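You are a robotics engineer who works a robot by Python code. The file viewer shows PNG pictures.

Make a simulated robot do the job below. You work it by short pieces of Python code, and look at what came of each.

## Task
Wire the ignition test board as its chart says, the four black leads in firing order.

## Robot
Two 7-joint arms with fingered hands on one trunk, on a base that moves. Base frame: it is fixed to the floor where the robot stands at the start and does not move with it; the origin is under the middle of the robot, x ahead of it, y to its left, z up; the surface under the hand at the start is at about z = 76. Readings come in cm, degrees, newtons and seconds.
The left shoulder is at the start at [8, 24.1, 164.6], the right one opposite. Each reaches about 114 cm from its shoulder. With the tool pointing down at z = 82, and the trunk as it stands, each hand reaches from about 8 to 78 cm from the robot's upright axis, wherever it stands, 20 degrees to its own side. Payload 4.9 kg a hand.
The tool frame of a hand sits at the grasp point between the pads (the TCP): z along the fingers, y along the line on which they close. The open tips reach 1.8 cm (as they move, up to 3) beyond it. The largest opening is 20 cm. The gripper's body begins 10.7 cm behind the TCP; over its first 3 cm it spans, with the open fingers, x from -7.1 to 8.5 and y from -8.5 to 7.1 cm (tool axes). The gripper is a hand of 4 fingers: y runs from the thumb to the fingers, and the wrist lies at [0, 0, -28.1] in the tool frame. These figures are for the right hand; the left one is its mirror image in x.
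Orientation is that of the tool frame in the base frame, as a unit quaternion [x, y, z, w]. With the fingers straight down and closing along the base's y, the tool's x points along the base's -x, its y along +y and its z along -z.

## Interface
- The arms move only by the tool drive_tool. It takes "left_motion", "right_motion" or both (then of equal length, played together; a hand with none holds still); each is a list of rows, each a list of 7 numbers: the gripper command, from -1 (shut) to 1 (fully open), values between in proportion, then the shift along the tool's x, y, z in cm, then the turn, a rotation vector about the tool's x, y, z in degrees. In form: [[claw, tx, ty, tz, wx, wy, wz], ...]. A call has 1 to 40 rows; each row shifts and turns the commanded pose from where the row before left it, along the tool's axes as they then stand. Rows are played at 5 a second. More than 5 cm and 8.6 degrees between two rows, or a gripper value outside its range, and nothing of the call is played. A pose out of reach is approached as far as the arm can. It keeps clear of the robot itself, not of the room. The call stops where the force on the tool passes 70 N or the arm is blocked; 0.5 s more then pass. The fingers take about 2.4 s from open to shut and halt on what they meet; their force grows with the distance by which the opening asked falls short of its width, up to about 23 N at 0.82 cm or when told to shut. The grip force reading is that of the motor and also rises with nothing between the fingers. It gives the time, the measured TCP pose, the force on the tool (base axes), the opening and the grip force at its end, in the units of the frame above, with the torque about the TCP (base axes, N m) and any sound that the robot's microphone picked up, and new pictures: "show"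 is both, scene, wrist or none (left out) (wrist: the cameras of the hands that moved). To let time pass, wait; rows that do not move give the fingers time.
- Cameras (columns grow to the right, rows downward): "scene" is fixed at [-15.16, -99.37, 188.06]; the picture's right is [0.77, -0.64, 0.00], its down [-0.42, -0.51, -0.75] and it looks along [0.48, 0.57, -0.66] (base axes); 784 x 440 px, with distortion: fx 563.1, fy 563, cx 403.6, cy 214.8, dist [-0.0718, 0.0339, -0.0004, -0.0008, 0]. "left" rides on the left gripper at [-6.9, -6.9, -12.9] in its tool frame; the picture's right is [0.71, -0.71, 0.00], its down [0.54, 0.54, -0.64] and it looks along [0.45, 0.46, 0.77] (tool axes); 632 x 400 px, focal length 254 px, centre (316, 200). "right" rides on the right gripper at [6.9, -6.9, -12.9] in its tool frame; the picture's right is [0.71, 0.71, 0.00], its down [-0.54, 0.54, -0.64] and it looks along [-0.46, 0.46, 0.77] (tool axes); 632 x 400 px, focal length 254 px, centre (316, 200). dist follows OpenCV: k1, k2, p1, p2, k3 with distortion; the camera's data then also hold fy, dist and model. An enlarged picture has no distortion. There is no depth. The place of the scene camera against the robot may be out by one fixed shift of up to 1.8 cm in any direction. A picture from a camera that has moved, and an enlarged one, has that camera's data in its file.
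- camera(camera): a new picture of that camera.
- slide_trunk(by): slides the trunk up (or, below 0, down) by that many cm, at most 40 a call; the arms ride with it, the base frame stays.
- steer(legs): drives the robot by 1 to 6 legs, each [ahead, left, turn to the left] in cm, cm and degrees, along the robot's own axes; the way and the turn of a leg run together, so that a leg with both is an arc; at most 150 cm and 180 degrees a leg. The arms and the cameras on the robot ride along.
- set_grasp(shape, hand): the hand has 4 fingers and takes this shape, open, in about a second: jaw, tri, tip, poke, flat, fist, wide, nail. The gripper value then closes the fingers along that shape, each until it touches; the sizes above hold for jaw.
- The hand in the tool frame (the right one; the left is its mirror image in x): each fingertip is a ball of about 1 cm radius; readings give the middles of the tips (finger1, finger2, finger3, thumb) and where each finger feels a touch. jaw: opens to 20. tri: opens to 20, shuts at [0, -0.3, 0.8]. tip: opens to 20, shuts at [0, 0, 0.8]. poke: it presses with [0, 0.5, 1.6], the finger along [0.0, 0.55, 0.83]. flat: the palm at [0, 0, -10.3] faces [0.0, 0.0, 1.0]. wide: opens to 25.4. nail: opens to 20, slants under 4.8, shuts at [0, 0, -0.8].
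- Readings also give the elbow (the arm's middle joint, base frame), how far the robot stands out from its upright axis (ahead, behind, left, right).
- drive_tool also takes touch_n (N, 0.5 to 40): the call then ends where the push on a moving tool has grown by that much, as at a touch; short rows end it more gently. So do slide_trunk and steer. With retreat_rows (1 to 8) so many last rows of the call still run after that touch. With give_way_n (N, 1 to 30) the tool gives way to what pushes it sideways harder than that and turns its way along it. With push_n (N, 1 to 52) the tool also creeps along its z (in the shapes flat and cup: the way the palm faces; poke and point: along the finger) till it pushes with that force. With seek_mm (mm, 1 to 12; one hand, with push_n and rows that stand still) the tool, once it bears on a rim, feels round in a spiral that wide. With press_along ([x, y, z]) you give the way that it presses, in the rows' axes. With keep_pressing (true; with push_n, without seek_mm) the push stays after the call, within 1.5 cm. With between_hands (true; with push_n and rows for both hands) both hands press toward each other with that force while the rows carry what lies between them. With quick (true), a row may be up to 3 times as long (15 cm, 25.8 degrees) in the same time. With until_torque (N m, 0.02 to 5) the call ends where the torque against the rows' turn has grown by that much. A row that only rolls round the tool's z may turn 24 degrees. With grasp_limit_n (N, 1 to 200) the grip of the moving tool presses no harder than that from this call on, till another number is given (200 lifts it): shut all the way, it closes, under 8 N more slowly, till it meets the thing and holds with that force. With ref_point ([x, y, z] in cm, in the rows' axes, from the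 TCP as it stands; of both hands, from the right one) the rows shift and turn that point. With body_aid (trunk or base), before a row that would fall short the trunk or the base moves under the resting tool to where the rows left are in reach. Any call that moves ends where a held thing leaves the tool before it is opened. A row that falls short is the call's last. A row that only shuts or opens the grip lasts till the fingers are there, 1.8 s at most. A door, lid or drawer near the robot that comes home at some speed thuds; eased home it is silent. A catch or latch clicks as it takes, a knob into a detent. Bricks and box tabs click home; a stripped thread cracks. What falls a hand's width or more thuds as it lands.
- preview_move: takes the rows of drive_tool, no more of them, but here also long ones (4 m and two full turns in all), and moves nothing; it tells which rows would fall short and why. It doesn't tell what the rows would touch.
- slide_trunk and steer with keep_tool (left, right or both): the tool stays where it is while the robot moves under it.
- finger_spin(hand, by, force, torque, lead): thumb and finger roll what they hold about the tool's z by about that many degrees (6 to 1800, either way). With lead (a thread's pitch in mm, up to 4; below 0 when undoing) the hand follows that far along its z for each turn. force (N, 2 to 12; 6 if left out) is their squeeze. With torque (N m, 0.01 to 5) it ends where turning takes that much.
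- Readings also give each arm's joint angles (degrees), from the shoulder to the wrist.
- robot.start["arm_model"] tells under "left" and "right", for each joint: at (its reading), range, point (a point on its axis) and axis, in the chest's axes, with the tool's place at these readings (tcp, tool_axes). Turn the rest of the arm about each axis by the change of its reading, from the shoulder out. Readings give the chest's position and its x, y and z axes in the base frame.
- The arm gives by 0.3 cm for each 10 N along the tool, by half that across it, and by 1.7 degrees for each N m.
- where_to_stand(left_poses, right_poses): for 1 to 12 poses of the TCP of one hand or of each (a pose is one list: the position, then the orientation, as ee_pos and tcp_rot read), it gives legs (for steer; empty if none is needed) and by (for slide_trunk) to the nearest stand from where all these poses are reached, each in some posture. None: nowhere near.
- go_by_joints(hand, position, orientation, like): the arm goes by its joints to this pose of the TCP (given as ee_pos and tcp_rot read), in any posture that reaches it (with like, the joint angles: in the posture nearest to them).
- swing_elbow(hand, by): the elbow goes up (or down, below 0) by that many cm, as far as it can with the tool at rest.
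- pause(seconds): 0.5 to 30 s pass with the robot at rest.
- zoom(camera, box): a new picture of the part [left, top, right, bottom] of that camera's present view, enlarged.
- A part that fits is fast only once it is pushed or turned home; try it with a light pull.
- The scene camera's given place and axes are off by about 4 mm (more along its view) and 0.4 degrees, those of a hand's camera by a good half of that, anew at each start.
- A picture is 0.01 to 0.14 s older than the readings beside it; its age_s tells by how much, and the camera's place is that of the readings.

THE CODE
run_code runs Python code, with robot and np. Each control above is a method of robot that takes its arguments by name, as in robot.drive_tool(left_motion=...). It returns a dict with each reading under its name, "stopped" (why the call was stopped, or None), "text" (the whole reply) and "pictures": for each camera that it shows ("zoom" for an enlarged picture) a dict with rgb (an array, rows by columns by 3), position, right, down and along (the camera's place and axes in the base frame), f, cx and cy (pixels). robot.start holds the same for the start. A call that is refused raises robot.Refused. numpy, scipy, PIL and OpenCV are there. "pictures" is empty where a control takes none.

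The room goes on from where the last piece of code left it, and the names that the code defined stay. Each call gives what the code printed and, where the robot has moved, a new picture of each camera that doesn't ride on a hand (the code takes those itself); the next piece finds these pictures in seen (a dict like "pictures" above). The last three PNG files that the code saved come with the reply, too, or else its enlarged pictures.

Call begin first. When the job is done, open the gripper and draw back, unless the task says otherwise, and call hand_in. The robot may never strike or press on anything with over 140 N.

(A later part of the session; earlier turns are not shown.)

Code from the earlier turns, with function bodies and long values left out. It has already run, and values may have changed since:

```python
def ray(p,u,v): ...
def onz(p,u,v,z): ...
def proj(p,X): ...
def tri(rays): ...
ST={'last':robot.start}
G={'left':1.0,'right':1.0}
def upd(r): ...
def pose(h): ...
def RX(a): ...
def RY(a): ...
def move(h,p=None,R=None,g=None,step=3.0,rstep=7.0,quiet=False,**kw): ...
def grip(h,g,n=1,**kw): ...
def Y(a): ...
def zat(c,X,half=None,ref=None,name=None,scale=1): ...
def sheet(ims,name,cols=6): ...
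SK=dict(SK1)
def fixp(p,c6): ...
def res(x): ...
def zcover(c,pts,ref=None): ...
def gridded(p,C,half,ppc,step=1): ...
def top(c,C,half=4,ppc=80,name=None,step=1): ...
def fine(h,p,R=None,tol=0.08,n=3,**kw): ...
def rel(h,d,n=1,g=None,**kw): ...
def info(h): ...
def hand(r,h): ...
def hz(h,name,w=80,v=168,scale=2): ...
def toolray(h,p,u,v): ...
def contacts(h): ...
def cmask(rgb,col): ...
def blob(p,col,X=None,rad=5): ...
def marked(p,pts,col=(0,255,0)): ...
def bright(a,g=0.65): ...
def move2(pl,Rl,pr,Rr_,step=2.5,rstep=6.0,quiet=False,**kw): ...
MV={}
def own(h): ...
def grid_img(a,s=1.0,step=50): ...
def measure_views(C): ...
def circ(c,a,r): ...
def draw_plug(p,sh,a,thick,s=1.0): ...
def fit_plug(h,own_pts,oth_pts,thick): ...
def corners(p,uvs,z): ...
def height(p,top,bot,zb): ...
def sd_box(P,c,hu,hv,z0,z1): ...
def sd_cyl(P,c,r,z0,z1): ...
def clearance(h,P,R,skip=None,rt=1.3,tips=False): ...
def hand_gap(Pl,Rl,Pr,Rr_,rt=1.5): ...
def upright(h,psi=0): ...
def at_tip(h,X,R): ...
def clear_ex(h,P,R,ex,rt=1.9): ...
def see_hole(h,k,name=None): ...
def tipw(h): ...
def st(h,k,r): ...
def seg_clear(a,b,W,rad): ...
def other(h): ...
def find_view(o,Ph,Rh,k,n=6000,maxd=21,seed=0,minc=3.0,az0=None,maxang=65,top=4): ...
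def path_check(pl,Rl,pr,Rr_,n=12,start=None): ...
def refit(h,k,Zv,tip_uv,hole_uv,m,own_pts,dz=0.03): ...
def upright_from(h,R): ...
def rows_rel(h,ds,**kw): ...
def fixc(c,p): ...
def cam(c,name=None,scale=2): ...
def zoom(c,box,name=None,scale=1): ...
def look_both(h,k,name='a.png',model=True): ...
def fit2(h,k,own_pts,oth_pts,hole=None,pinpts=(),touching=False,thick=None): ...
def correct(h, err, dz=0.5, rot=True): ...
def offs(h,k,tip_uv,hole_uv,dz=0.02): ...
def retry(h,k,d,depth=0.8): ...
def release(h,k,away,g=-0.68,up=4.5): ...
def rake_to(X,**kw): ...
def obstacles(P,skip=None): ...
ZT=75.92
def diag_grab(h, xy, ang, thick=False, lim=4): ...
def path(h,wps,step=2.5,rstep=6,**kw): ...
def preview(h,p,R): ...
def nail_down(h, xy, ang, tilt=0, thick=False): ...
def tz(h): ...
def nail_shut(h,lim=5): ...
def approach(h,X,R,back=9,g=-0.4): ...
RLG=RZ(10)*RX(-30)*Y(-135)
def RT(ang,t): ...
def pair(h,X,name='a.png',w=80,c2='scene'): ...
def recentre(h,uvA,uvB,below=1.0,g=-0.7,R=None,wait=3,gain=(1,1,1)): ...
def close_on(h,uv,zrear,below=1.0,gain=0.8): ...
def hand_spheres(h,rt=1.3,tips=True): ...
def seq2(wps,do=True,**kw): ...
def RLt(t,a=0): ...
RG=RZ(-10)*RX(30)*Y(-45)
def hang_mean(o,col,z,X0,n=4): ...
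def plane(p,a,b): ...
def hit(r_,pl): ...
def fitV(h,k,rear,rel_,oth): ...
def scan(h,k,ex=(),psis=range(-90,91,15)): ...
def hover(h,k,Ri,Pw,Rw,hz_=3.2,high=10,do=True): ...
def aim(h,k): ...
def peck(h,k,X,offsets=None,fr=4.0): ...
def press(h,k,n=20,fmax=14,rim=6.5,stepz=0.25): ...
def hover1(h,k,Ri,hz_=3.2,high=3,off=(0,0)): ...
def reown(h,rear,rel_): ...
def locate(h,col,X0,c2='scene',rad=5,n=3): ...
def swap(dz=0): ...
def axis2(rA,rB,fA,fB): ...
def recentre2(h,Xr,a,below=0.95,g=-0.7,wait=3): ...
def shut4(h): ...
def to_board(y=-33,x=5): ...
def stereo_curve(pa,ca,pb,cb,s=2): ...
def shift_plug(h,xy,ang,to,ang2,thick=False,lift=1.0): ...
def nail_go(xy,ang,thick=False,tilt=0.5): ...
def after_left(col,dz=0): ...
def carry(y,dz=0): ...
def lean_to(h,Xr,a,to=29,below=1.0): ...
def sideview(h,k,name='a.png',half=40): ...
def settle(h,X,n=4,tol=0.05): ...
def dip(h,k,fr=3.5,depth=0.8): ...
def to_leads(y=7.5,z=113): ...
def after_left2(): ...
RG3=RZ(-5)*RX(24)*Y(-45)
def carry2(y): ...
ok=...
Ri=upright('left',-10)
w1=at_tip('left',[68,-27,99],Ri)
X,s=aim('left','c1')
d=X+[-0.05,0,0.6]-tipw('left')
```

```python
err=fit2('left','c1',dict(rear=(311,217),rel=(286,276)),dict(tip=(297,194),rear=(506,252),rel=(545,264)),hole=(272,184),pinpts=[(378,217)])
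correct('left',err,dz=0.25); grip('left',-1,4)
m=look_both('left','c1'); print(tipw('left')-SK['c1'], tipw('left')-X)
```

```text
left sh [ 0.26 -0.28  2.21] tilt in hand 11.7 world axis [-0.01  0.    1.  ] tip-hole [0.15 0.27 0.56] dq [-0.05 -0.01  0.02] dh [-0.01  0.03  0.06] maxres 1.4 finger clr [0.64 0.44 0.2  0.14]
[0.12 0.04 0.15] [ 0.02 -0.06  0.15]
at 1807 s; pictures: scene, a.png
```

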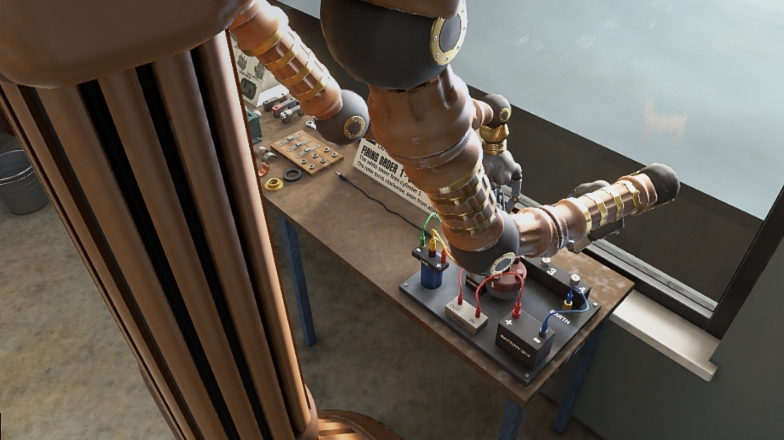

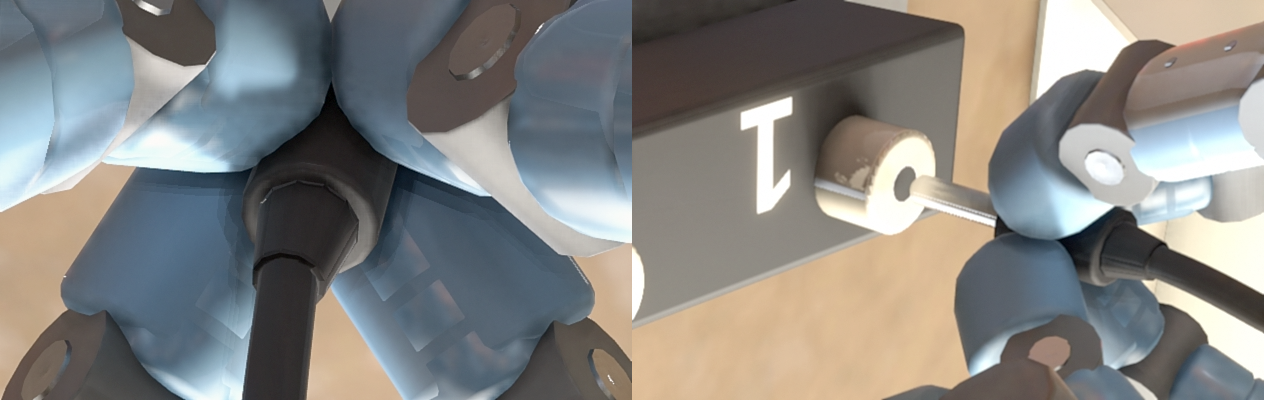

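```python
rel('left',[-0.08,0.02,0.05],1); grip('left',-1,2)
ok=dip('left','c1')
if ok: ok=press('left','c1',n=24,stepz=0.3)
print(ok)
if ok:
    r=release('left','c1',[-1,3,17],g=-0.68,up=6)
    zat('right',SK['c1']+[0,0,2],half=70,name='a.png',scale=1.2)
else: m=look_both('left','c1')
```

```text
dip [-0.01 -0.04 -0.35] F [0.2, 2.0, 1.3]
False
at 1811 s; pictures: scene, a.png
```

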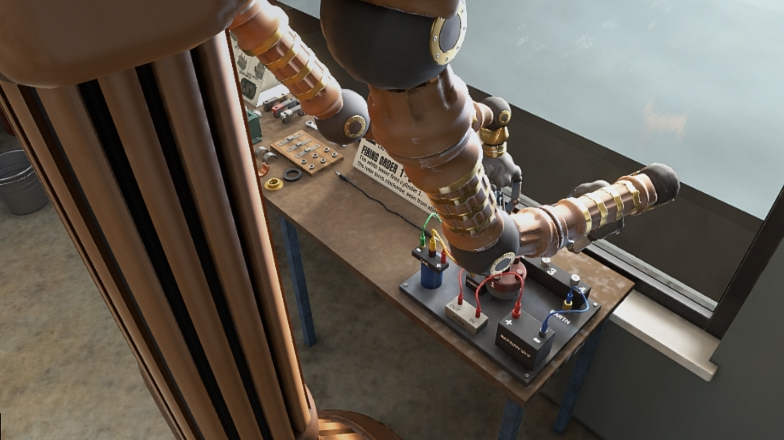

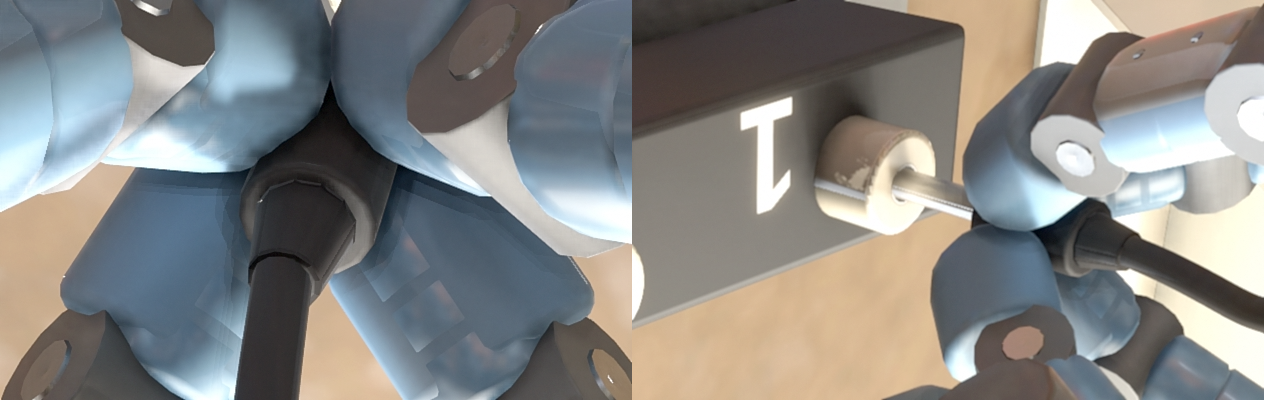

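```python
rel('left',[0,0.1,0],1)
ok=press('left','c1',n=24,stepz=0.3,rim=9); print(ok)
if ok:
    r=release('left','c1',[-1,3,17],g=-0.68,up=6)
    zat('right',SK['c1']+[0,0,2],half=70,name='a.png',scale=1.2)
else: m=look_both('left','c1')
```

```text
-0.68:1 | -0.92:1 | -1.15:1 | -1.25:6 | -1.75:4 | -1.97:5 | -2.06:12 | -2.23:15 | -2.61:11 | -3.08:11 | -3.12:13 heard: snap | -3.15:21 F [-0.8, 3.7, 21.2] 
True
left t 1829.8 pos [74.44, -29.62, 86.87] F [-0.2, 0.4, -0.4] w 3.22 gf 0.1 
   tips [[-2.43, -0.17, 0.78], [-0.02, 2.61, 0.84], [2.61, 0.03, 0.86], [-0.01, -2.57, 0.89]] 
   touch None  
left t=1837.7 pos [73.37, -26.82, 103.98] F [0.3, 0.7, 0.4] w 3.22 gf 0.2 stop: None
   err [-0.07 -0.2   0.11] 0.3 deg
at 1838 s; pictures: scene, a.png
```

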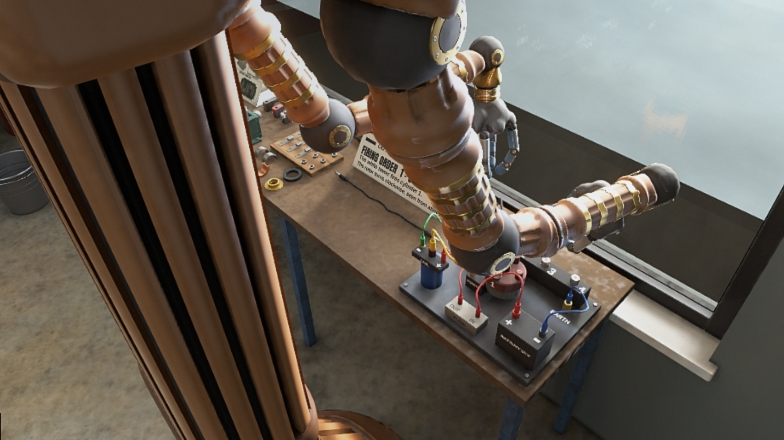

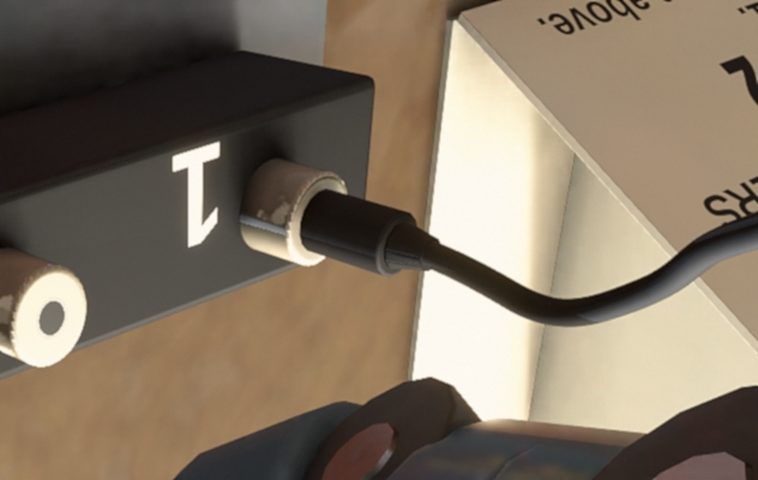

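```python
move2([68,-24,116],RLt(20),[70,-54,114],RX(25)*Y(-45),quiet=True)
move2([46,-18,116],RLt(20),[44,-56,116],RX(20)*Y(-45),quiet=True)
to_leads(z=116)
G['left']=0.7; move('left',[55,21,97],Y(-135),quiet=True,grasp_limit_n=200)
im,z=top('left',[60,22,ZT+0.8],half=(10,10),ppc=36,name='a.png',step=2)
seenS=cam('scene'); zat('scene',[63,-43,88],half=110,ref=seenS,name='c.png',scale=1.3)
```

```text
[6.46, 7.29, 0.4] None
at 1852 s; pictures: scene, a.png, c.png
```

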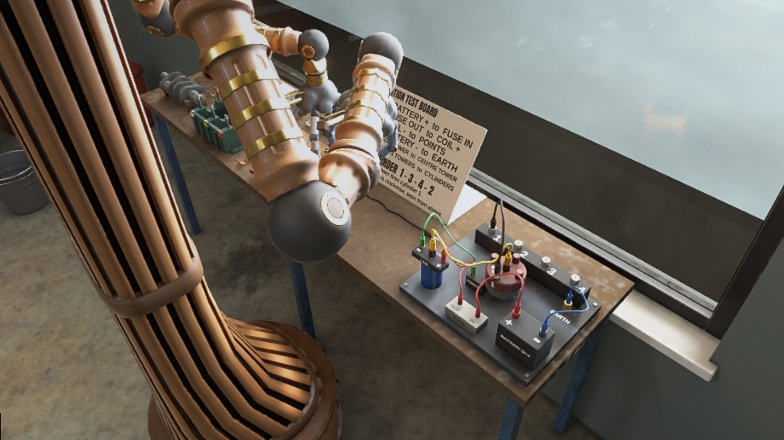

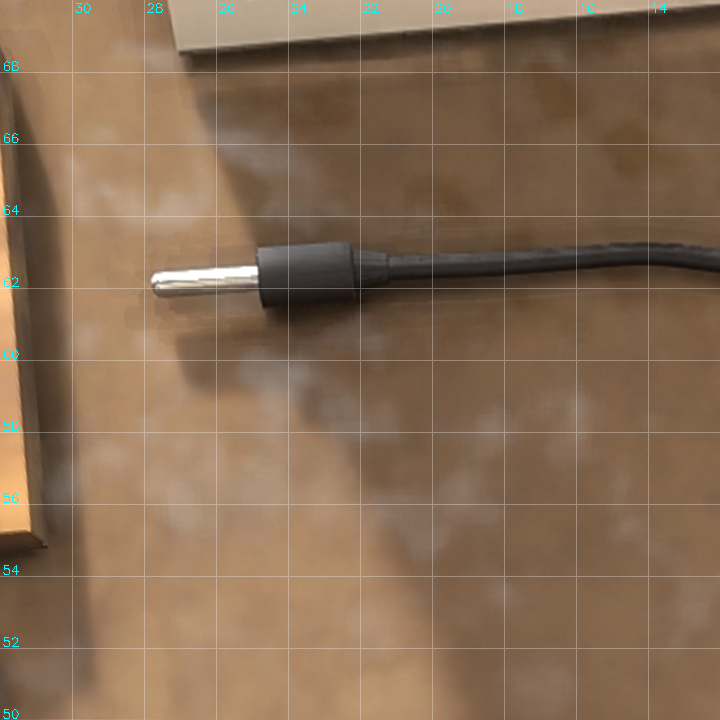

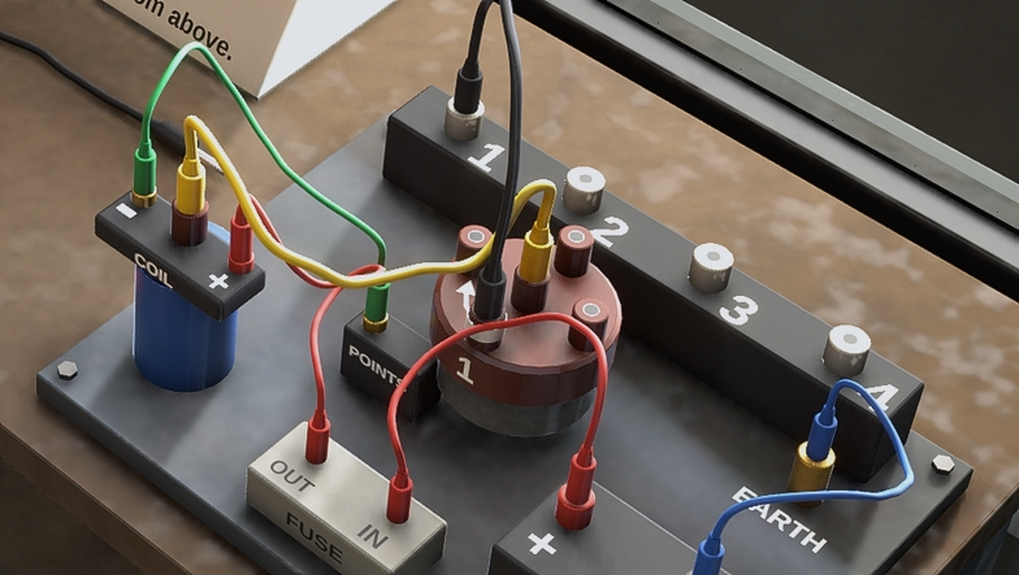

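```python
info('right'); info('left')
r=upd(robot.swing_elbow(hand='right',by=-15)); info('right')
r=upd(robot.swing_elbow(hand='left',by=-10)); info('left')
def shift_arc(h,xy,ang,wps,thick=True,lift=0.5):
    y0=-135 if h=='left' else -45
    G[h]=-0.72 if thick else -0.76
    move(h,[xy[0],xy[1],ZT+9],Y(y0+ang),quiet=True)
    r=diag_grab(h,xy,ang,thick)
    t=r.get(h+'_touch')
    if t is not None and sum(x is not None for x in t)>=3:
        P,R=pose(h); W=[(P+[0,0,lift],R)]+[([x,y,P[2]+lift],Y(y0+a)) for x,y,a in wps]+[([wps[-1][0],wps[-1][1],P[2]+0.3],None)]
        path(h,W,step=1.8); hand(ST['last'],h)
    grip(h,-0.68,3); rel(h,[0,0,8],4)
shift_arc('left',(62.35,23.45),3.5,[(54,21.3,16),(46.5,17.3,28)])
grip('left',0.7,1); move('left',[46,16,98],Y(-135),quiet=True)
im,z=top('left',[50,15,ZT+0.8],half=(18,12),ppc=28,name='a.png',step=2)
```

```text
right [42.39, -14.93, 116.07] [104.6, 51.1, -124.7, 138.5, 55.3, -86.3, -2.1] elbow [9.87, -49.87, 138.59]
left [55.13, 20.91, 96.95] [64.8, 35.8, -114.9, 103.0, 31.8, -86.8, 7.3] elbow [28.45, 51.84, 130.9]
right [42.34, -14.91, 116.1] [106.7, 48.9, -124.7, 138.5, 54.6, -88.7, -3.9] elbow [8.96, -48.79, 137.24]
left [55.12, 20.89, 96.96] [92.6, 12.4, -118.1, 103.0, 10.9, -96.8, -18.3] elbow [17.63, 39.19, 123.96]
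left t=1860.9 pos [62.25, 23.46, 78.55] F [-0.4, 0.4, -0.2] w 2.84 gf 0.1 stop: None
left t 1864.7 pos [62.17, 23.49, 77.96] F [0.0, 0.4, 1.6] w 2.37 gf 4.2 
   tips [[-1.9, -0.09, 0.82], [0.03, 2.11, 0.84], [1.89, 0.03, 0.73], [-0.03, -2.08, 0.71]] 
   touch [[-1.37, 0.47, 1.06], [-0.35, 1.43, 1.02], [1.41, -0.44, 1.0], [0.41, -1.38, 0.99]]  
left t 1867.7 pos [46.52, 17.38, 78.15] F [-0.1, 0.1, -0.4] w 2.33 gf 4.1 
   tips [[-1.95, 0.0, 0.69], [0.03, 2.11, 0.84], [1.89, 0.03, 0.73], [-0.07, -2.1, 0.81]] 
   touch [[-1.39, 0.46, 1.04], [-0.21, 1.37, 1.05], [1.38, -0.44, 0.99], [0.37, -1.41, 1.0]]
at 1874 s; pictures: scene, a.png
```

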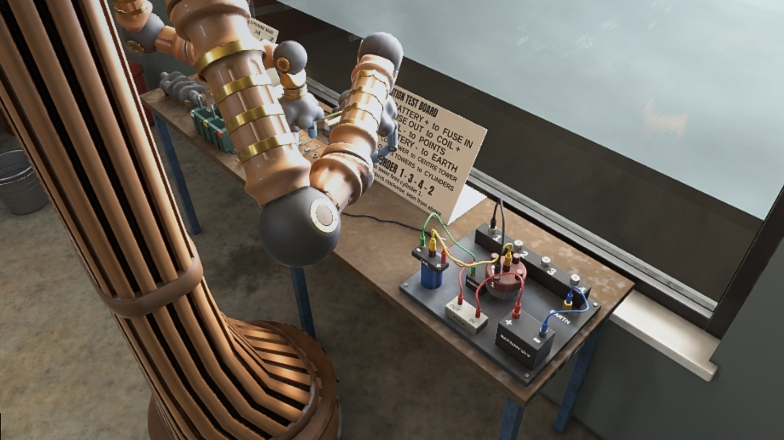

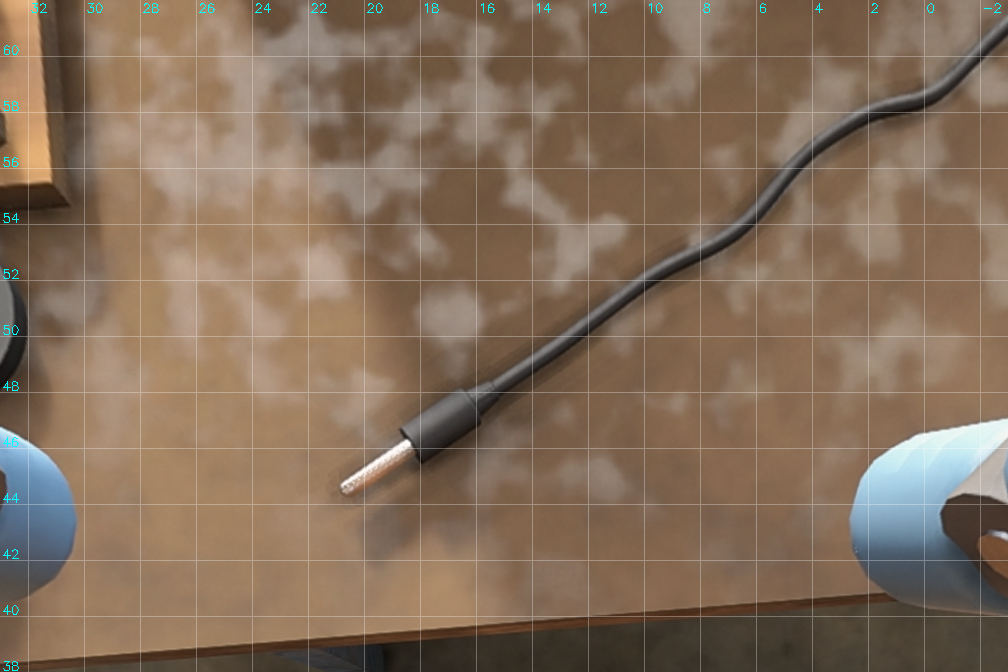

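```python
G['left']=-0.5; move('left',[46,32,112],RLt(15),quiet=True); move('right',[46,-14,118],RX(15)*Y(-45),quiet=True)
def repost(h,like):
    P,R=pose(h)
    try:
        r=upd(robot.go_by_joints(hand=h,position=[float(v) for v in P],orientation=[float(v) for v in R.as_quat()],like=like)); print(r['stopped'])
    except robot.Refused as e: print('refused',e)
    info(h)
repost('right',[20,5,-10,125,20,-100,-30]); repost('left',[20,5,0,120,0,-100,0])
```

```text
None
right [46.02, -13.67, 117.95] [-84.4, -44.9, 63.7, 137.7, 52.4, -97.5, 3.1] elbow [15.69, -47.41, 135.46]
None
left [46.01, 31.99, 111.89] [-31.1, -17.1, 37.0, 130.5, 27.8, -115.2, -37.6] elbow [7.08, 38.6, 124.64]
at 1901 s; pictures: scene
```

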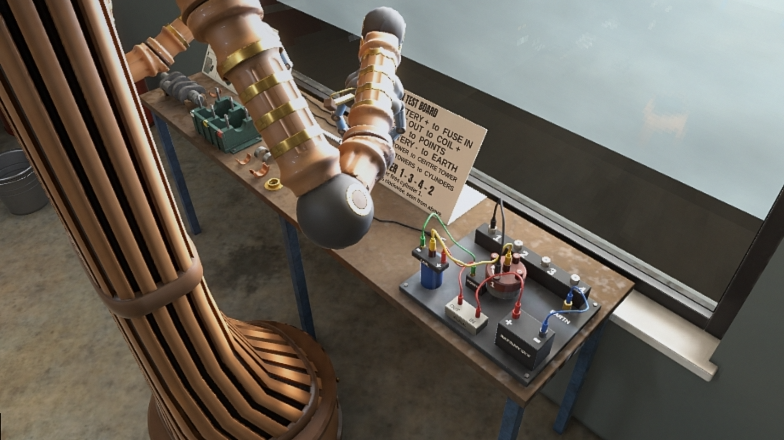

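```python
move('right',[48,0,98],Y(-68),quiet=True); info('right')
r=upd(robot.swing_elbow(hand='right',by=-15)); info('right')
repost('right',[5,-10,-10,110,0,-100,-30])
```

```text
right [48.08, 0.17, 98.12] [-90.6, -18.8, 48.9, 110.2, 14.1, -97.1, 23.5] elbow [18.0, -28.51, 124.81]
right [48.12, 0.17, 98.11] [-82.6, -16.3, 44.0, 110.1, 11.4, -97.8, 19.7] elbow [16.5, -26.91, 124.49]
None
right [48.11, 0.33, 98.18] [14.6, -13.1, -33.9, 109.9, -7.2, -98.8, -4.1] elbow [8.71, -13.31, 123.96]
at 1910 s; pictures: scene
```

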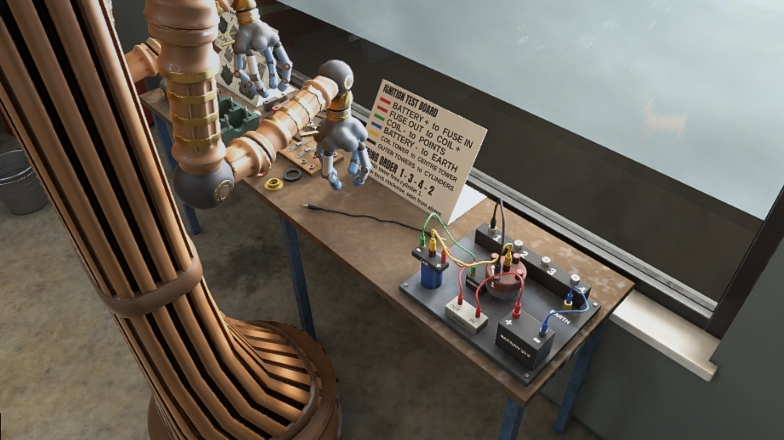

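```python
r=nail_go((46.75,17.25),30,thick=True,tilt=0.5)
```

```text
right t=1921.3 pos [46.65, 17.29, 77.56] F [0.3, -0.4, 0.6] w 2.69 gf 0.0 stop: None
right t 1924.0 pos [46.72, 17.25, 76.22] F [0.4, -0.6, -0.6] w 2.78 gf 0.0 
   tips [[14.52, -0.01, -1.29], [-0.01, 2.32, -0.83], [-14.52, 0.01, -1.15], [-0.08, -2.43, -0.8]] 
   touch None stopped in row 11 (right hand): the force on the tool changed by as much as was asked; the commanded pose now lies on the row's line, as far along as the tool got
at 1924 s; pictures: scene, a.png
```

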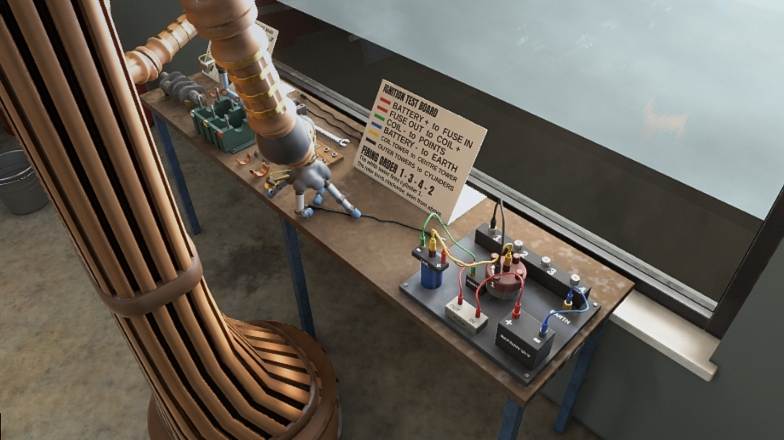

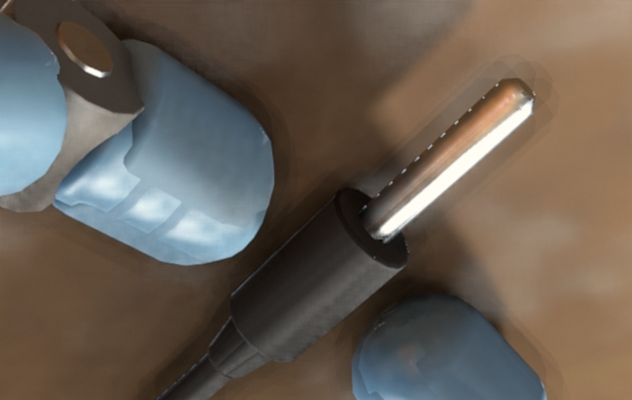

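```python
def lift_black(a0):
    nail_shut('right')
    P,R=pose('right')
    r=path('right',[([P[0]+2,15.5,86],RT(a0*0.75,18)),([53,11,97],RT(a0*0.4,42)),([58,3,107],RT(-2,62))],step=1.6,rstep=5); tz('right')
    if r['stopped']: return False
    r=path('right',[([61,-4,116],RT(-12,70)),([61,-7,123],RT(-12,72))],step=1.2); tz('right')
    if r['stopped']: return False
    G['left']=-0.35; move('left',[52,18,94],RLG,quiet=True,grasp_limit_n=200)
    upd(robot.pause(seconds=8)); tz('right'); return True
if lift_black(30):
    seenS=cam('scene'); X=np.array([60.1,-9.8,84.9])
    B=zat('scene',X,half=90,ref=seenS,name='b.png'); print(proj(B,X))
```

```text
right t 1926.3 touch [[13.75, 0.03, 0.04], [-0.14, 0.72, -0.74], [-13.42, -0.05, 0.52], [0.07, -0.78, -0.67]] w 1.31 gf 5.0
right t 1927.5 touch [None, [-0.03, 0.7, -0.78], None, [0.0, -0.77, -0.68]] w 1.31 gf 4.8
right t 1932.5 touch [None, [-0.06, 0.7, -0.8], None, [-0.02, -0.78, -0.67]] w 1.31 gf 4.7
right t 1936.4 touch [None, [-0.12, 0.73, -0.79], None, [-0.01, -0.7, -0.65]] w 1.31 gf 4.8
right t 1947.2 touch [None, [-0.13, 0.69, -0.82], None, [0.0, -0.68, -0.64]] w 1.31 gf 4.8
[390.84 220.41]
at 1947 s; pictures: scene, b.png
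```

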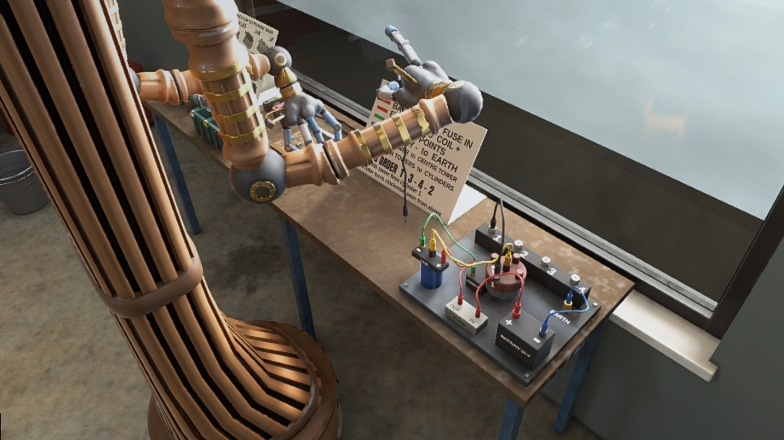

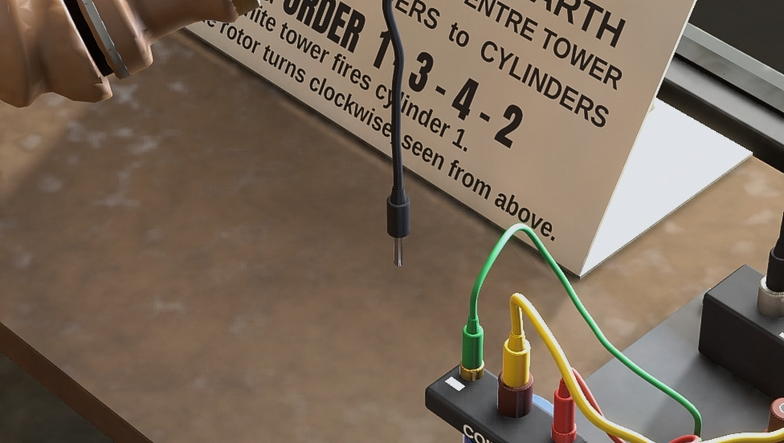

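```python
X=onz(B,398,218,84.7); print(X)
approach('left',X,RLG,g=-0.35); upd(robot.pause(seconds=1)); pair('left',X)
```

```text
[60.75 -9.73 84.7 ]
right t 1952.0 touch [None, [-0.11, 0.71, -0.72], None, [-0.14, -0.68, -0.74]] w 1.12 gf 4.3
at 1952 s; pictures: scene, a.png
```

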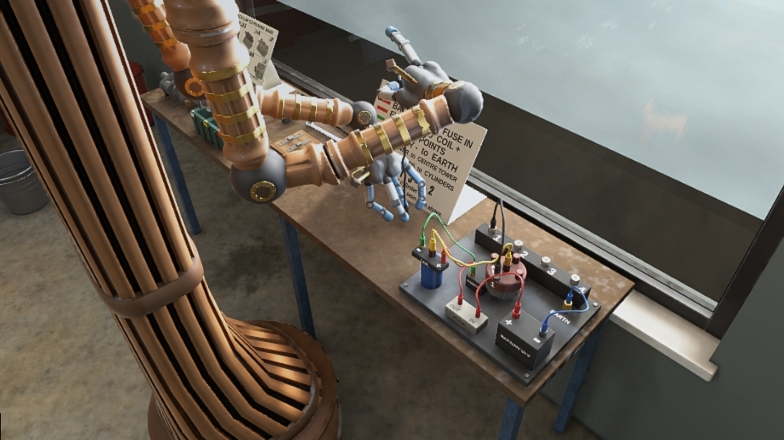

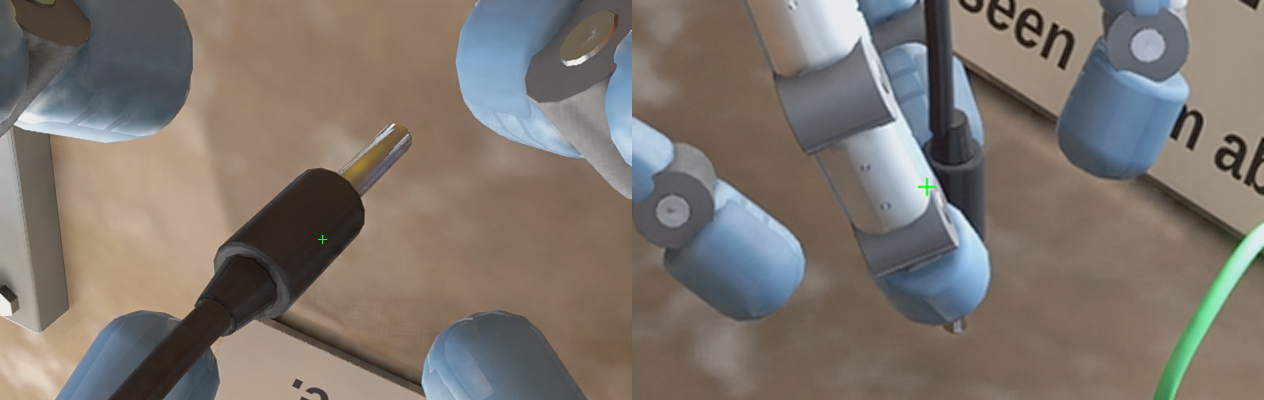

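```python
Xr=recentre('left',(251,280),(954,154),below=1.0,g=-0.64); pair('left',Xr)
```

```text
rear [61.02 -9.63 85.95] res 0.02 move [ 0.37 -0.58  0.23]
right t 1954.8 touch [None, [-0.03, 0.72, -0.74], None, [-0.06, -0.75, -0.7]] w 1.11 gf 5.0
at 1955 s; pictures: scene, a.png
```

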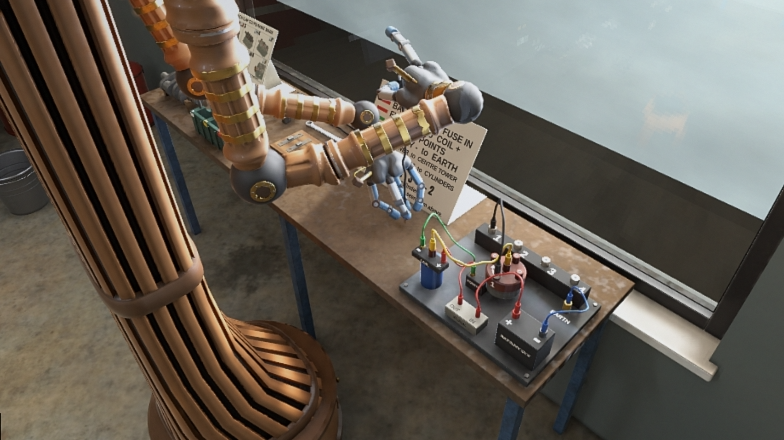

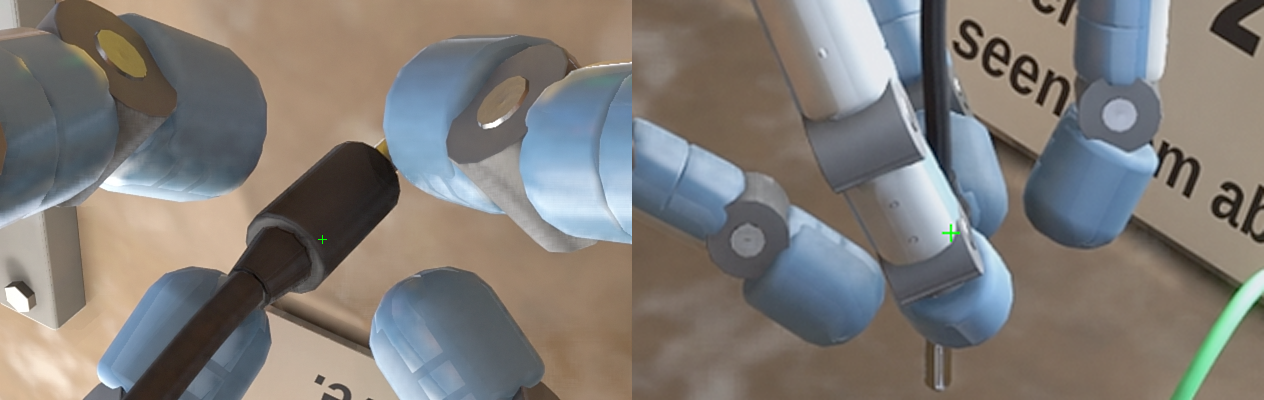

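```python
def after_left2():
    r=grip('left',-1,4,grasp_limit_n=20); hand(r,'left')
    swap(6)
    G['right']=-0.4; grip('right',-0.4,3,grasp_limit_n=200)
    move('right',[52,-24,110],RT(-12,35),quiet=True)
    move('left',[61,3,127],RY(10)*RLt(50),step=1,rstep=2,quiet=True)
    upd(robot.set_grasp(shape='jaw',hand='right')); G['right']=-0.3
    move('right',[56,-20,108],RG,quiet=True)
    upd(robot.pause(seconds=25)); tz('left')
    MV['pl']=cam('left'); MV['pr']=cam('right')
    sheet([grid_img(MV['pl']['rgb']),grid_img(MV['pr']['rgb'])],'a.png',2)
ok=close_on('left',(286,254),Xr[2],below=1.0); print(ok)
if ok: after_left2()
```

```text
move [-0.18 -0.13 -0.04]
left t 1958.1 pos [60.92, -9.46, 85.5] F [0.1, 0.2, -0.8] w 1.28 gf 12.6 
   tips [[-1.29, -0.1, 0.72], [0.04, 1.48, 0.76], [1.56, 0.0, 0.81], [-0.03, -1.59, 0.73]] 
   touch [[-0.57, -0.02, 0.6], [-0.05, 0.82, 0.63], [1.01, -0.01, 0.89], [0.09, -0.75, 0.88]]  
True
left t 1959.0 pos [60.92, -9.46, 85.5] F [0.2, -0.1, 0.4] w 1.28 gf 20.4 
   tips [[-1.29, -0.1, 0.72], [0.08, 1.3, 0.69], [1.63, 0.13, 0.74], [0.04, -1.42, 0.7]] 
   touch [[-0.61, -0.08, 0.65], [0.03, 0.78, 0.52], [0.92, 0.09, 0.8], [0.08, -0.81, 0.83]]  
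left t 1961.5 touch [[-0.68, -0.11, 0.68], [0.0, 0.82, 0.57], [0.92, -0.07, 0.78], [0.09, -0.82, 0.83]] w 1.28 gf 19.6
right t 1961.5 touch [None, [-0.12, 0.72, -0.81], None, [-0.03, -0.67, -0.65]] w 1.21 gf 5.2
t 1964.1 L [58.1, 5.03, 115.94] R [58.21, -15.09, 112.05] err 0.28 0.23 cm 0.3 0.2 deg stopped in row 8 (right hand): the held thing left the tool; the commanded pose is now the measured one
left t 1964.1 touch [[-0.59, 0.02, 0.54], [0.0, 0.84, 0.58], [0.92, -0.09, 0.81], [0.15, -0.82, 0.88]] w 1.28 gf 19.6
right t 1964.1 touch None w 0.11 gf 0.1
stopped in row 8 (right hand): the held thing left the tool; the commanded pose is now the measured one
left t 1999.5 touch [[-0.63, 0.04, 0.56], [-0.03, 0.82, 0.64], [0.89, -0.05, 0.78], [0.1, -0.77, 0.88]] w 1.26 gf 19.6
at 1999 s; pictures: scene, a.png
```

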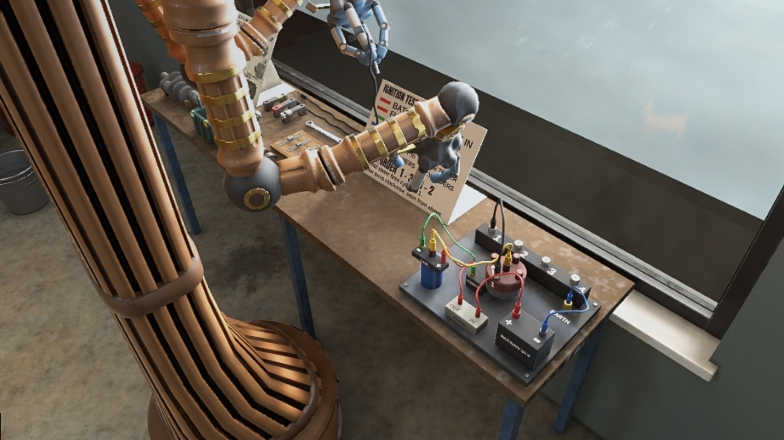

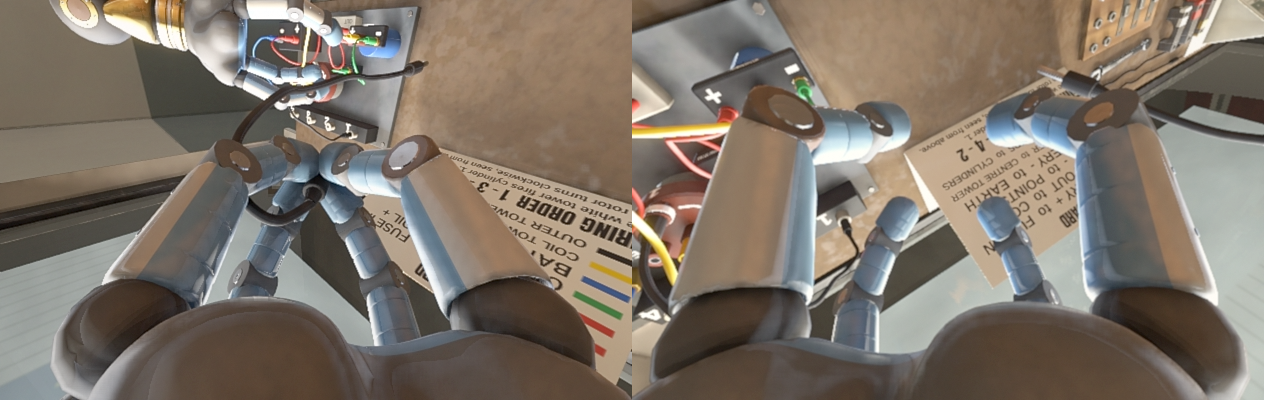

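```python
X,e=tri([ray(MV['pl'],414,67),ray(MV['pr'],1077-632,83)]); print(X,e)
approach('right',X,RG3,g=-0.3); upd(robot.pause(seconds=1.5)); pair('right',X,c2='left')
```

```text
[ 54.99  -5.61 104.78] [0.035113739811629685, 0.0351137398116349]
left t 2004.0 touch [[-0.62, -0.01, 0.57], [0.02, 0.79, 0.65], [0.88, 0.01, 0.79], [0.04, -0.81, 0.74]] w 1.26 gf 20.4
at 2004 s; pictures: scene, a.png
```

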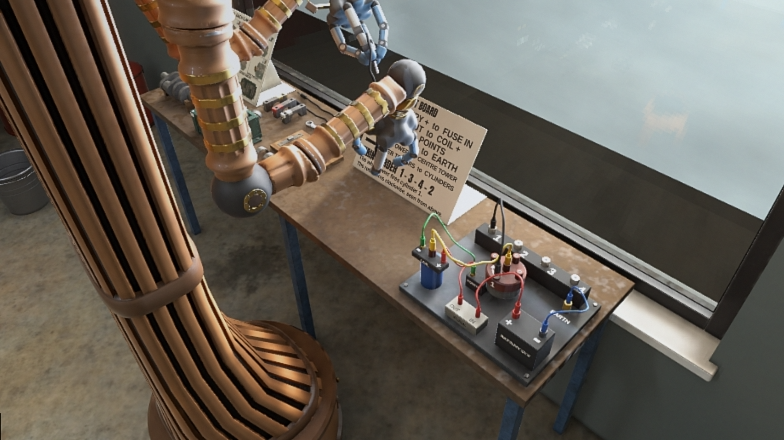

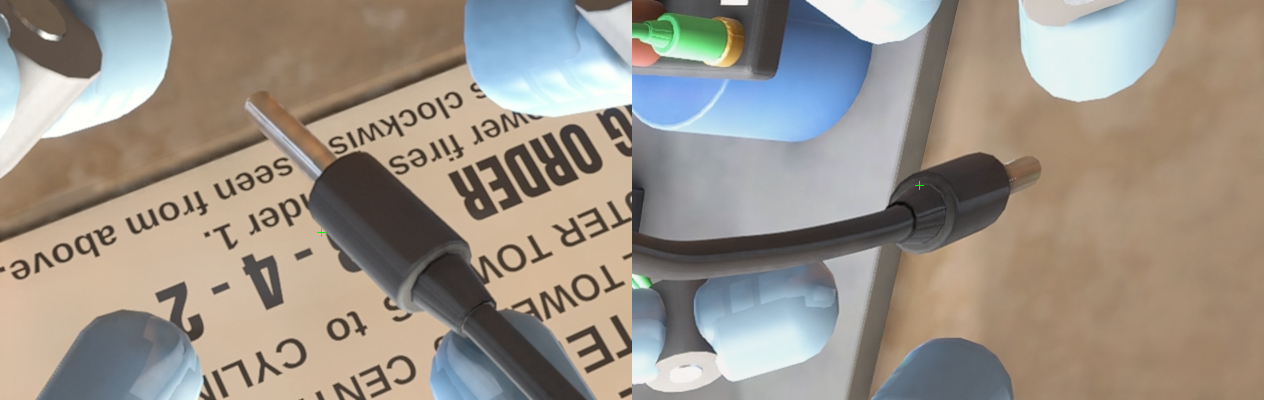

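```python
Xr,a=axis2((433,277),(923,213),(254,101),(1034,170))
print(np.degrees(np.arccos(pose('right')[1].inv().apply(a)[2])))
lean_to('right',Xr,a,to=29); grip('right',-0.64,4); pair('right',X,c2='left')
```

```text
rear [ 55.2   -5.24 106.22] front [ 54.36  -6.09 100.87] len 5.48 axis [-0.15 -0.16 -0.98] res [0.02 0.02] [0.01 0.01]
34.34083946278569
left t 2006.8 touch [[-0.61, -0.02, 0.57], [-0.02, 0.79, 0.61], [0.87, 0.06, 0.77], [0.06, -0.76, 0.77]] w 1.26 gf 20.2
at 2007 s; pictures: scene, a.png
```

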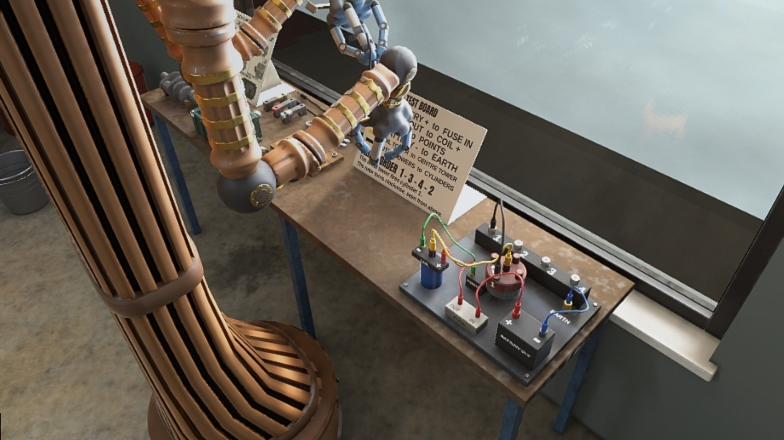

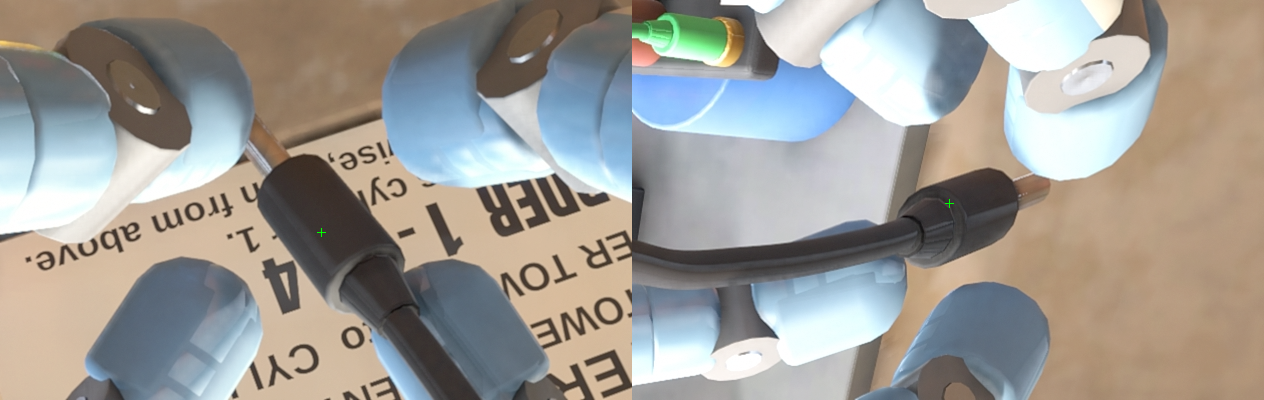

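```python
Xr2,a2=axis2((365,279),(933,229),(294,183),(987,206))
recentre2('right',(Xr+Xr2*2)/3,a,below=1.0,g=None)
ok=shut4('right'); print(ok)
def carry2(y):
    RLc=RX(-42)*Y(-135); RRc=RX(42)*Y(-45)
    seq2([([56,9,121],RLt(48),[54,-6,110],RX(36)*Y(-45)),([51,16,114],RLc,[51,-2,114],RRc)])
    r=to_board(y,x=6); by=r['robot x, y, heading'][1]
    measure_views([47,by,116]); info('left'); info('right')
if ok: carry2(-43)
```

```text
rear [ 55.43  -4.87 106.28] front [ 54.99  -5.25 103.79] len 2.55 axis [-0.17 -0.15 -0.97] res [0.01 0.01] [0.04 0.04]
move [ 0.19  0.1  -0.04]
right t 2011.3 pos [55.3, -5.42, 105.87] F [0.8, 0.0, -0.7] w 1.39 gf 8.0 
   tips [[1.57, 0.05, 0.73], [-0.03, 1.47, 0.7], [-1.38, -0.1, 0.77], [0.07, -1.69, 0.69]] 
   touch [[0.84, 0.03, 0.6], [0.05, 0.83, 0.44], [-0.69, -0.05, 0.88], [-0.04, -0.89, 0.94]]  
right t 2012.2 pos [55.3, -5.42, 105.87] F [0.5, 0.1, 0.2] w 1.46 gf 14.1 
   tips [[1.57, 0.05, 0.73], [0.08, 1.42, 0.75], [-1.38, -0.1, 0.77], [0.07, -1.69, 0.69]] 
   touch [[0.83, 0.01, 0.6], [-0.03, 0.83, 0.49], [-0.73, -0.15, 0.91], [-0.02, -0.98, 0.91]]  
True
{'gap': 8.3, 'left': (29.5, 'chart'), 'right': (20.2, 'plug_coil-'), 'maxd': np.float64(22.5)}
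{'gap': 11.6, 'left': (29.6, 'chart'), 'right': (21.6, 'plug_coil-'), 'maxd': np.float64(18.2)}
[6.56, -42.36, 0.5] None [6.63, -42.44, 168.23]
left t 2019.4 touch [[-0.68, 0.04, 0.53], [-0.03, 0.81, 0.6], [0.99, -0.05, 0.76], [0.08, -0.81, 0.83]] w 1.26 gf 20.2
right t 2019.4 touch [[0.85, -0.07, 0.65], [-0.03, 0.73, 0.51], [-0.73, -0.13, 0.79], [0.01, -0.87, 0.91]] w 1.41 gf 20.1
left [46.93, -37.22, 114.79] [-14.7, -16.5, 16.7, 120.7, 61.1, -98.8, -32.8] elbow [5.5, -15.16, 124.21]
right [50.2, -48.09, 119.03] [-18.4, -11.6, 22.7, 122.4, 62.4, -103.2, -27.6] elbow [9.8, -69.65, 123.5]
at 2024 s; pictures: scene, a.png
```

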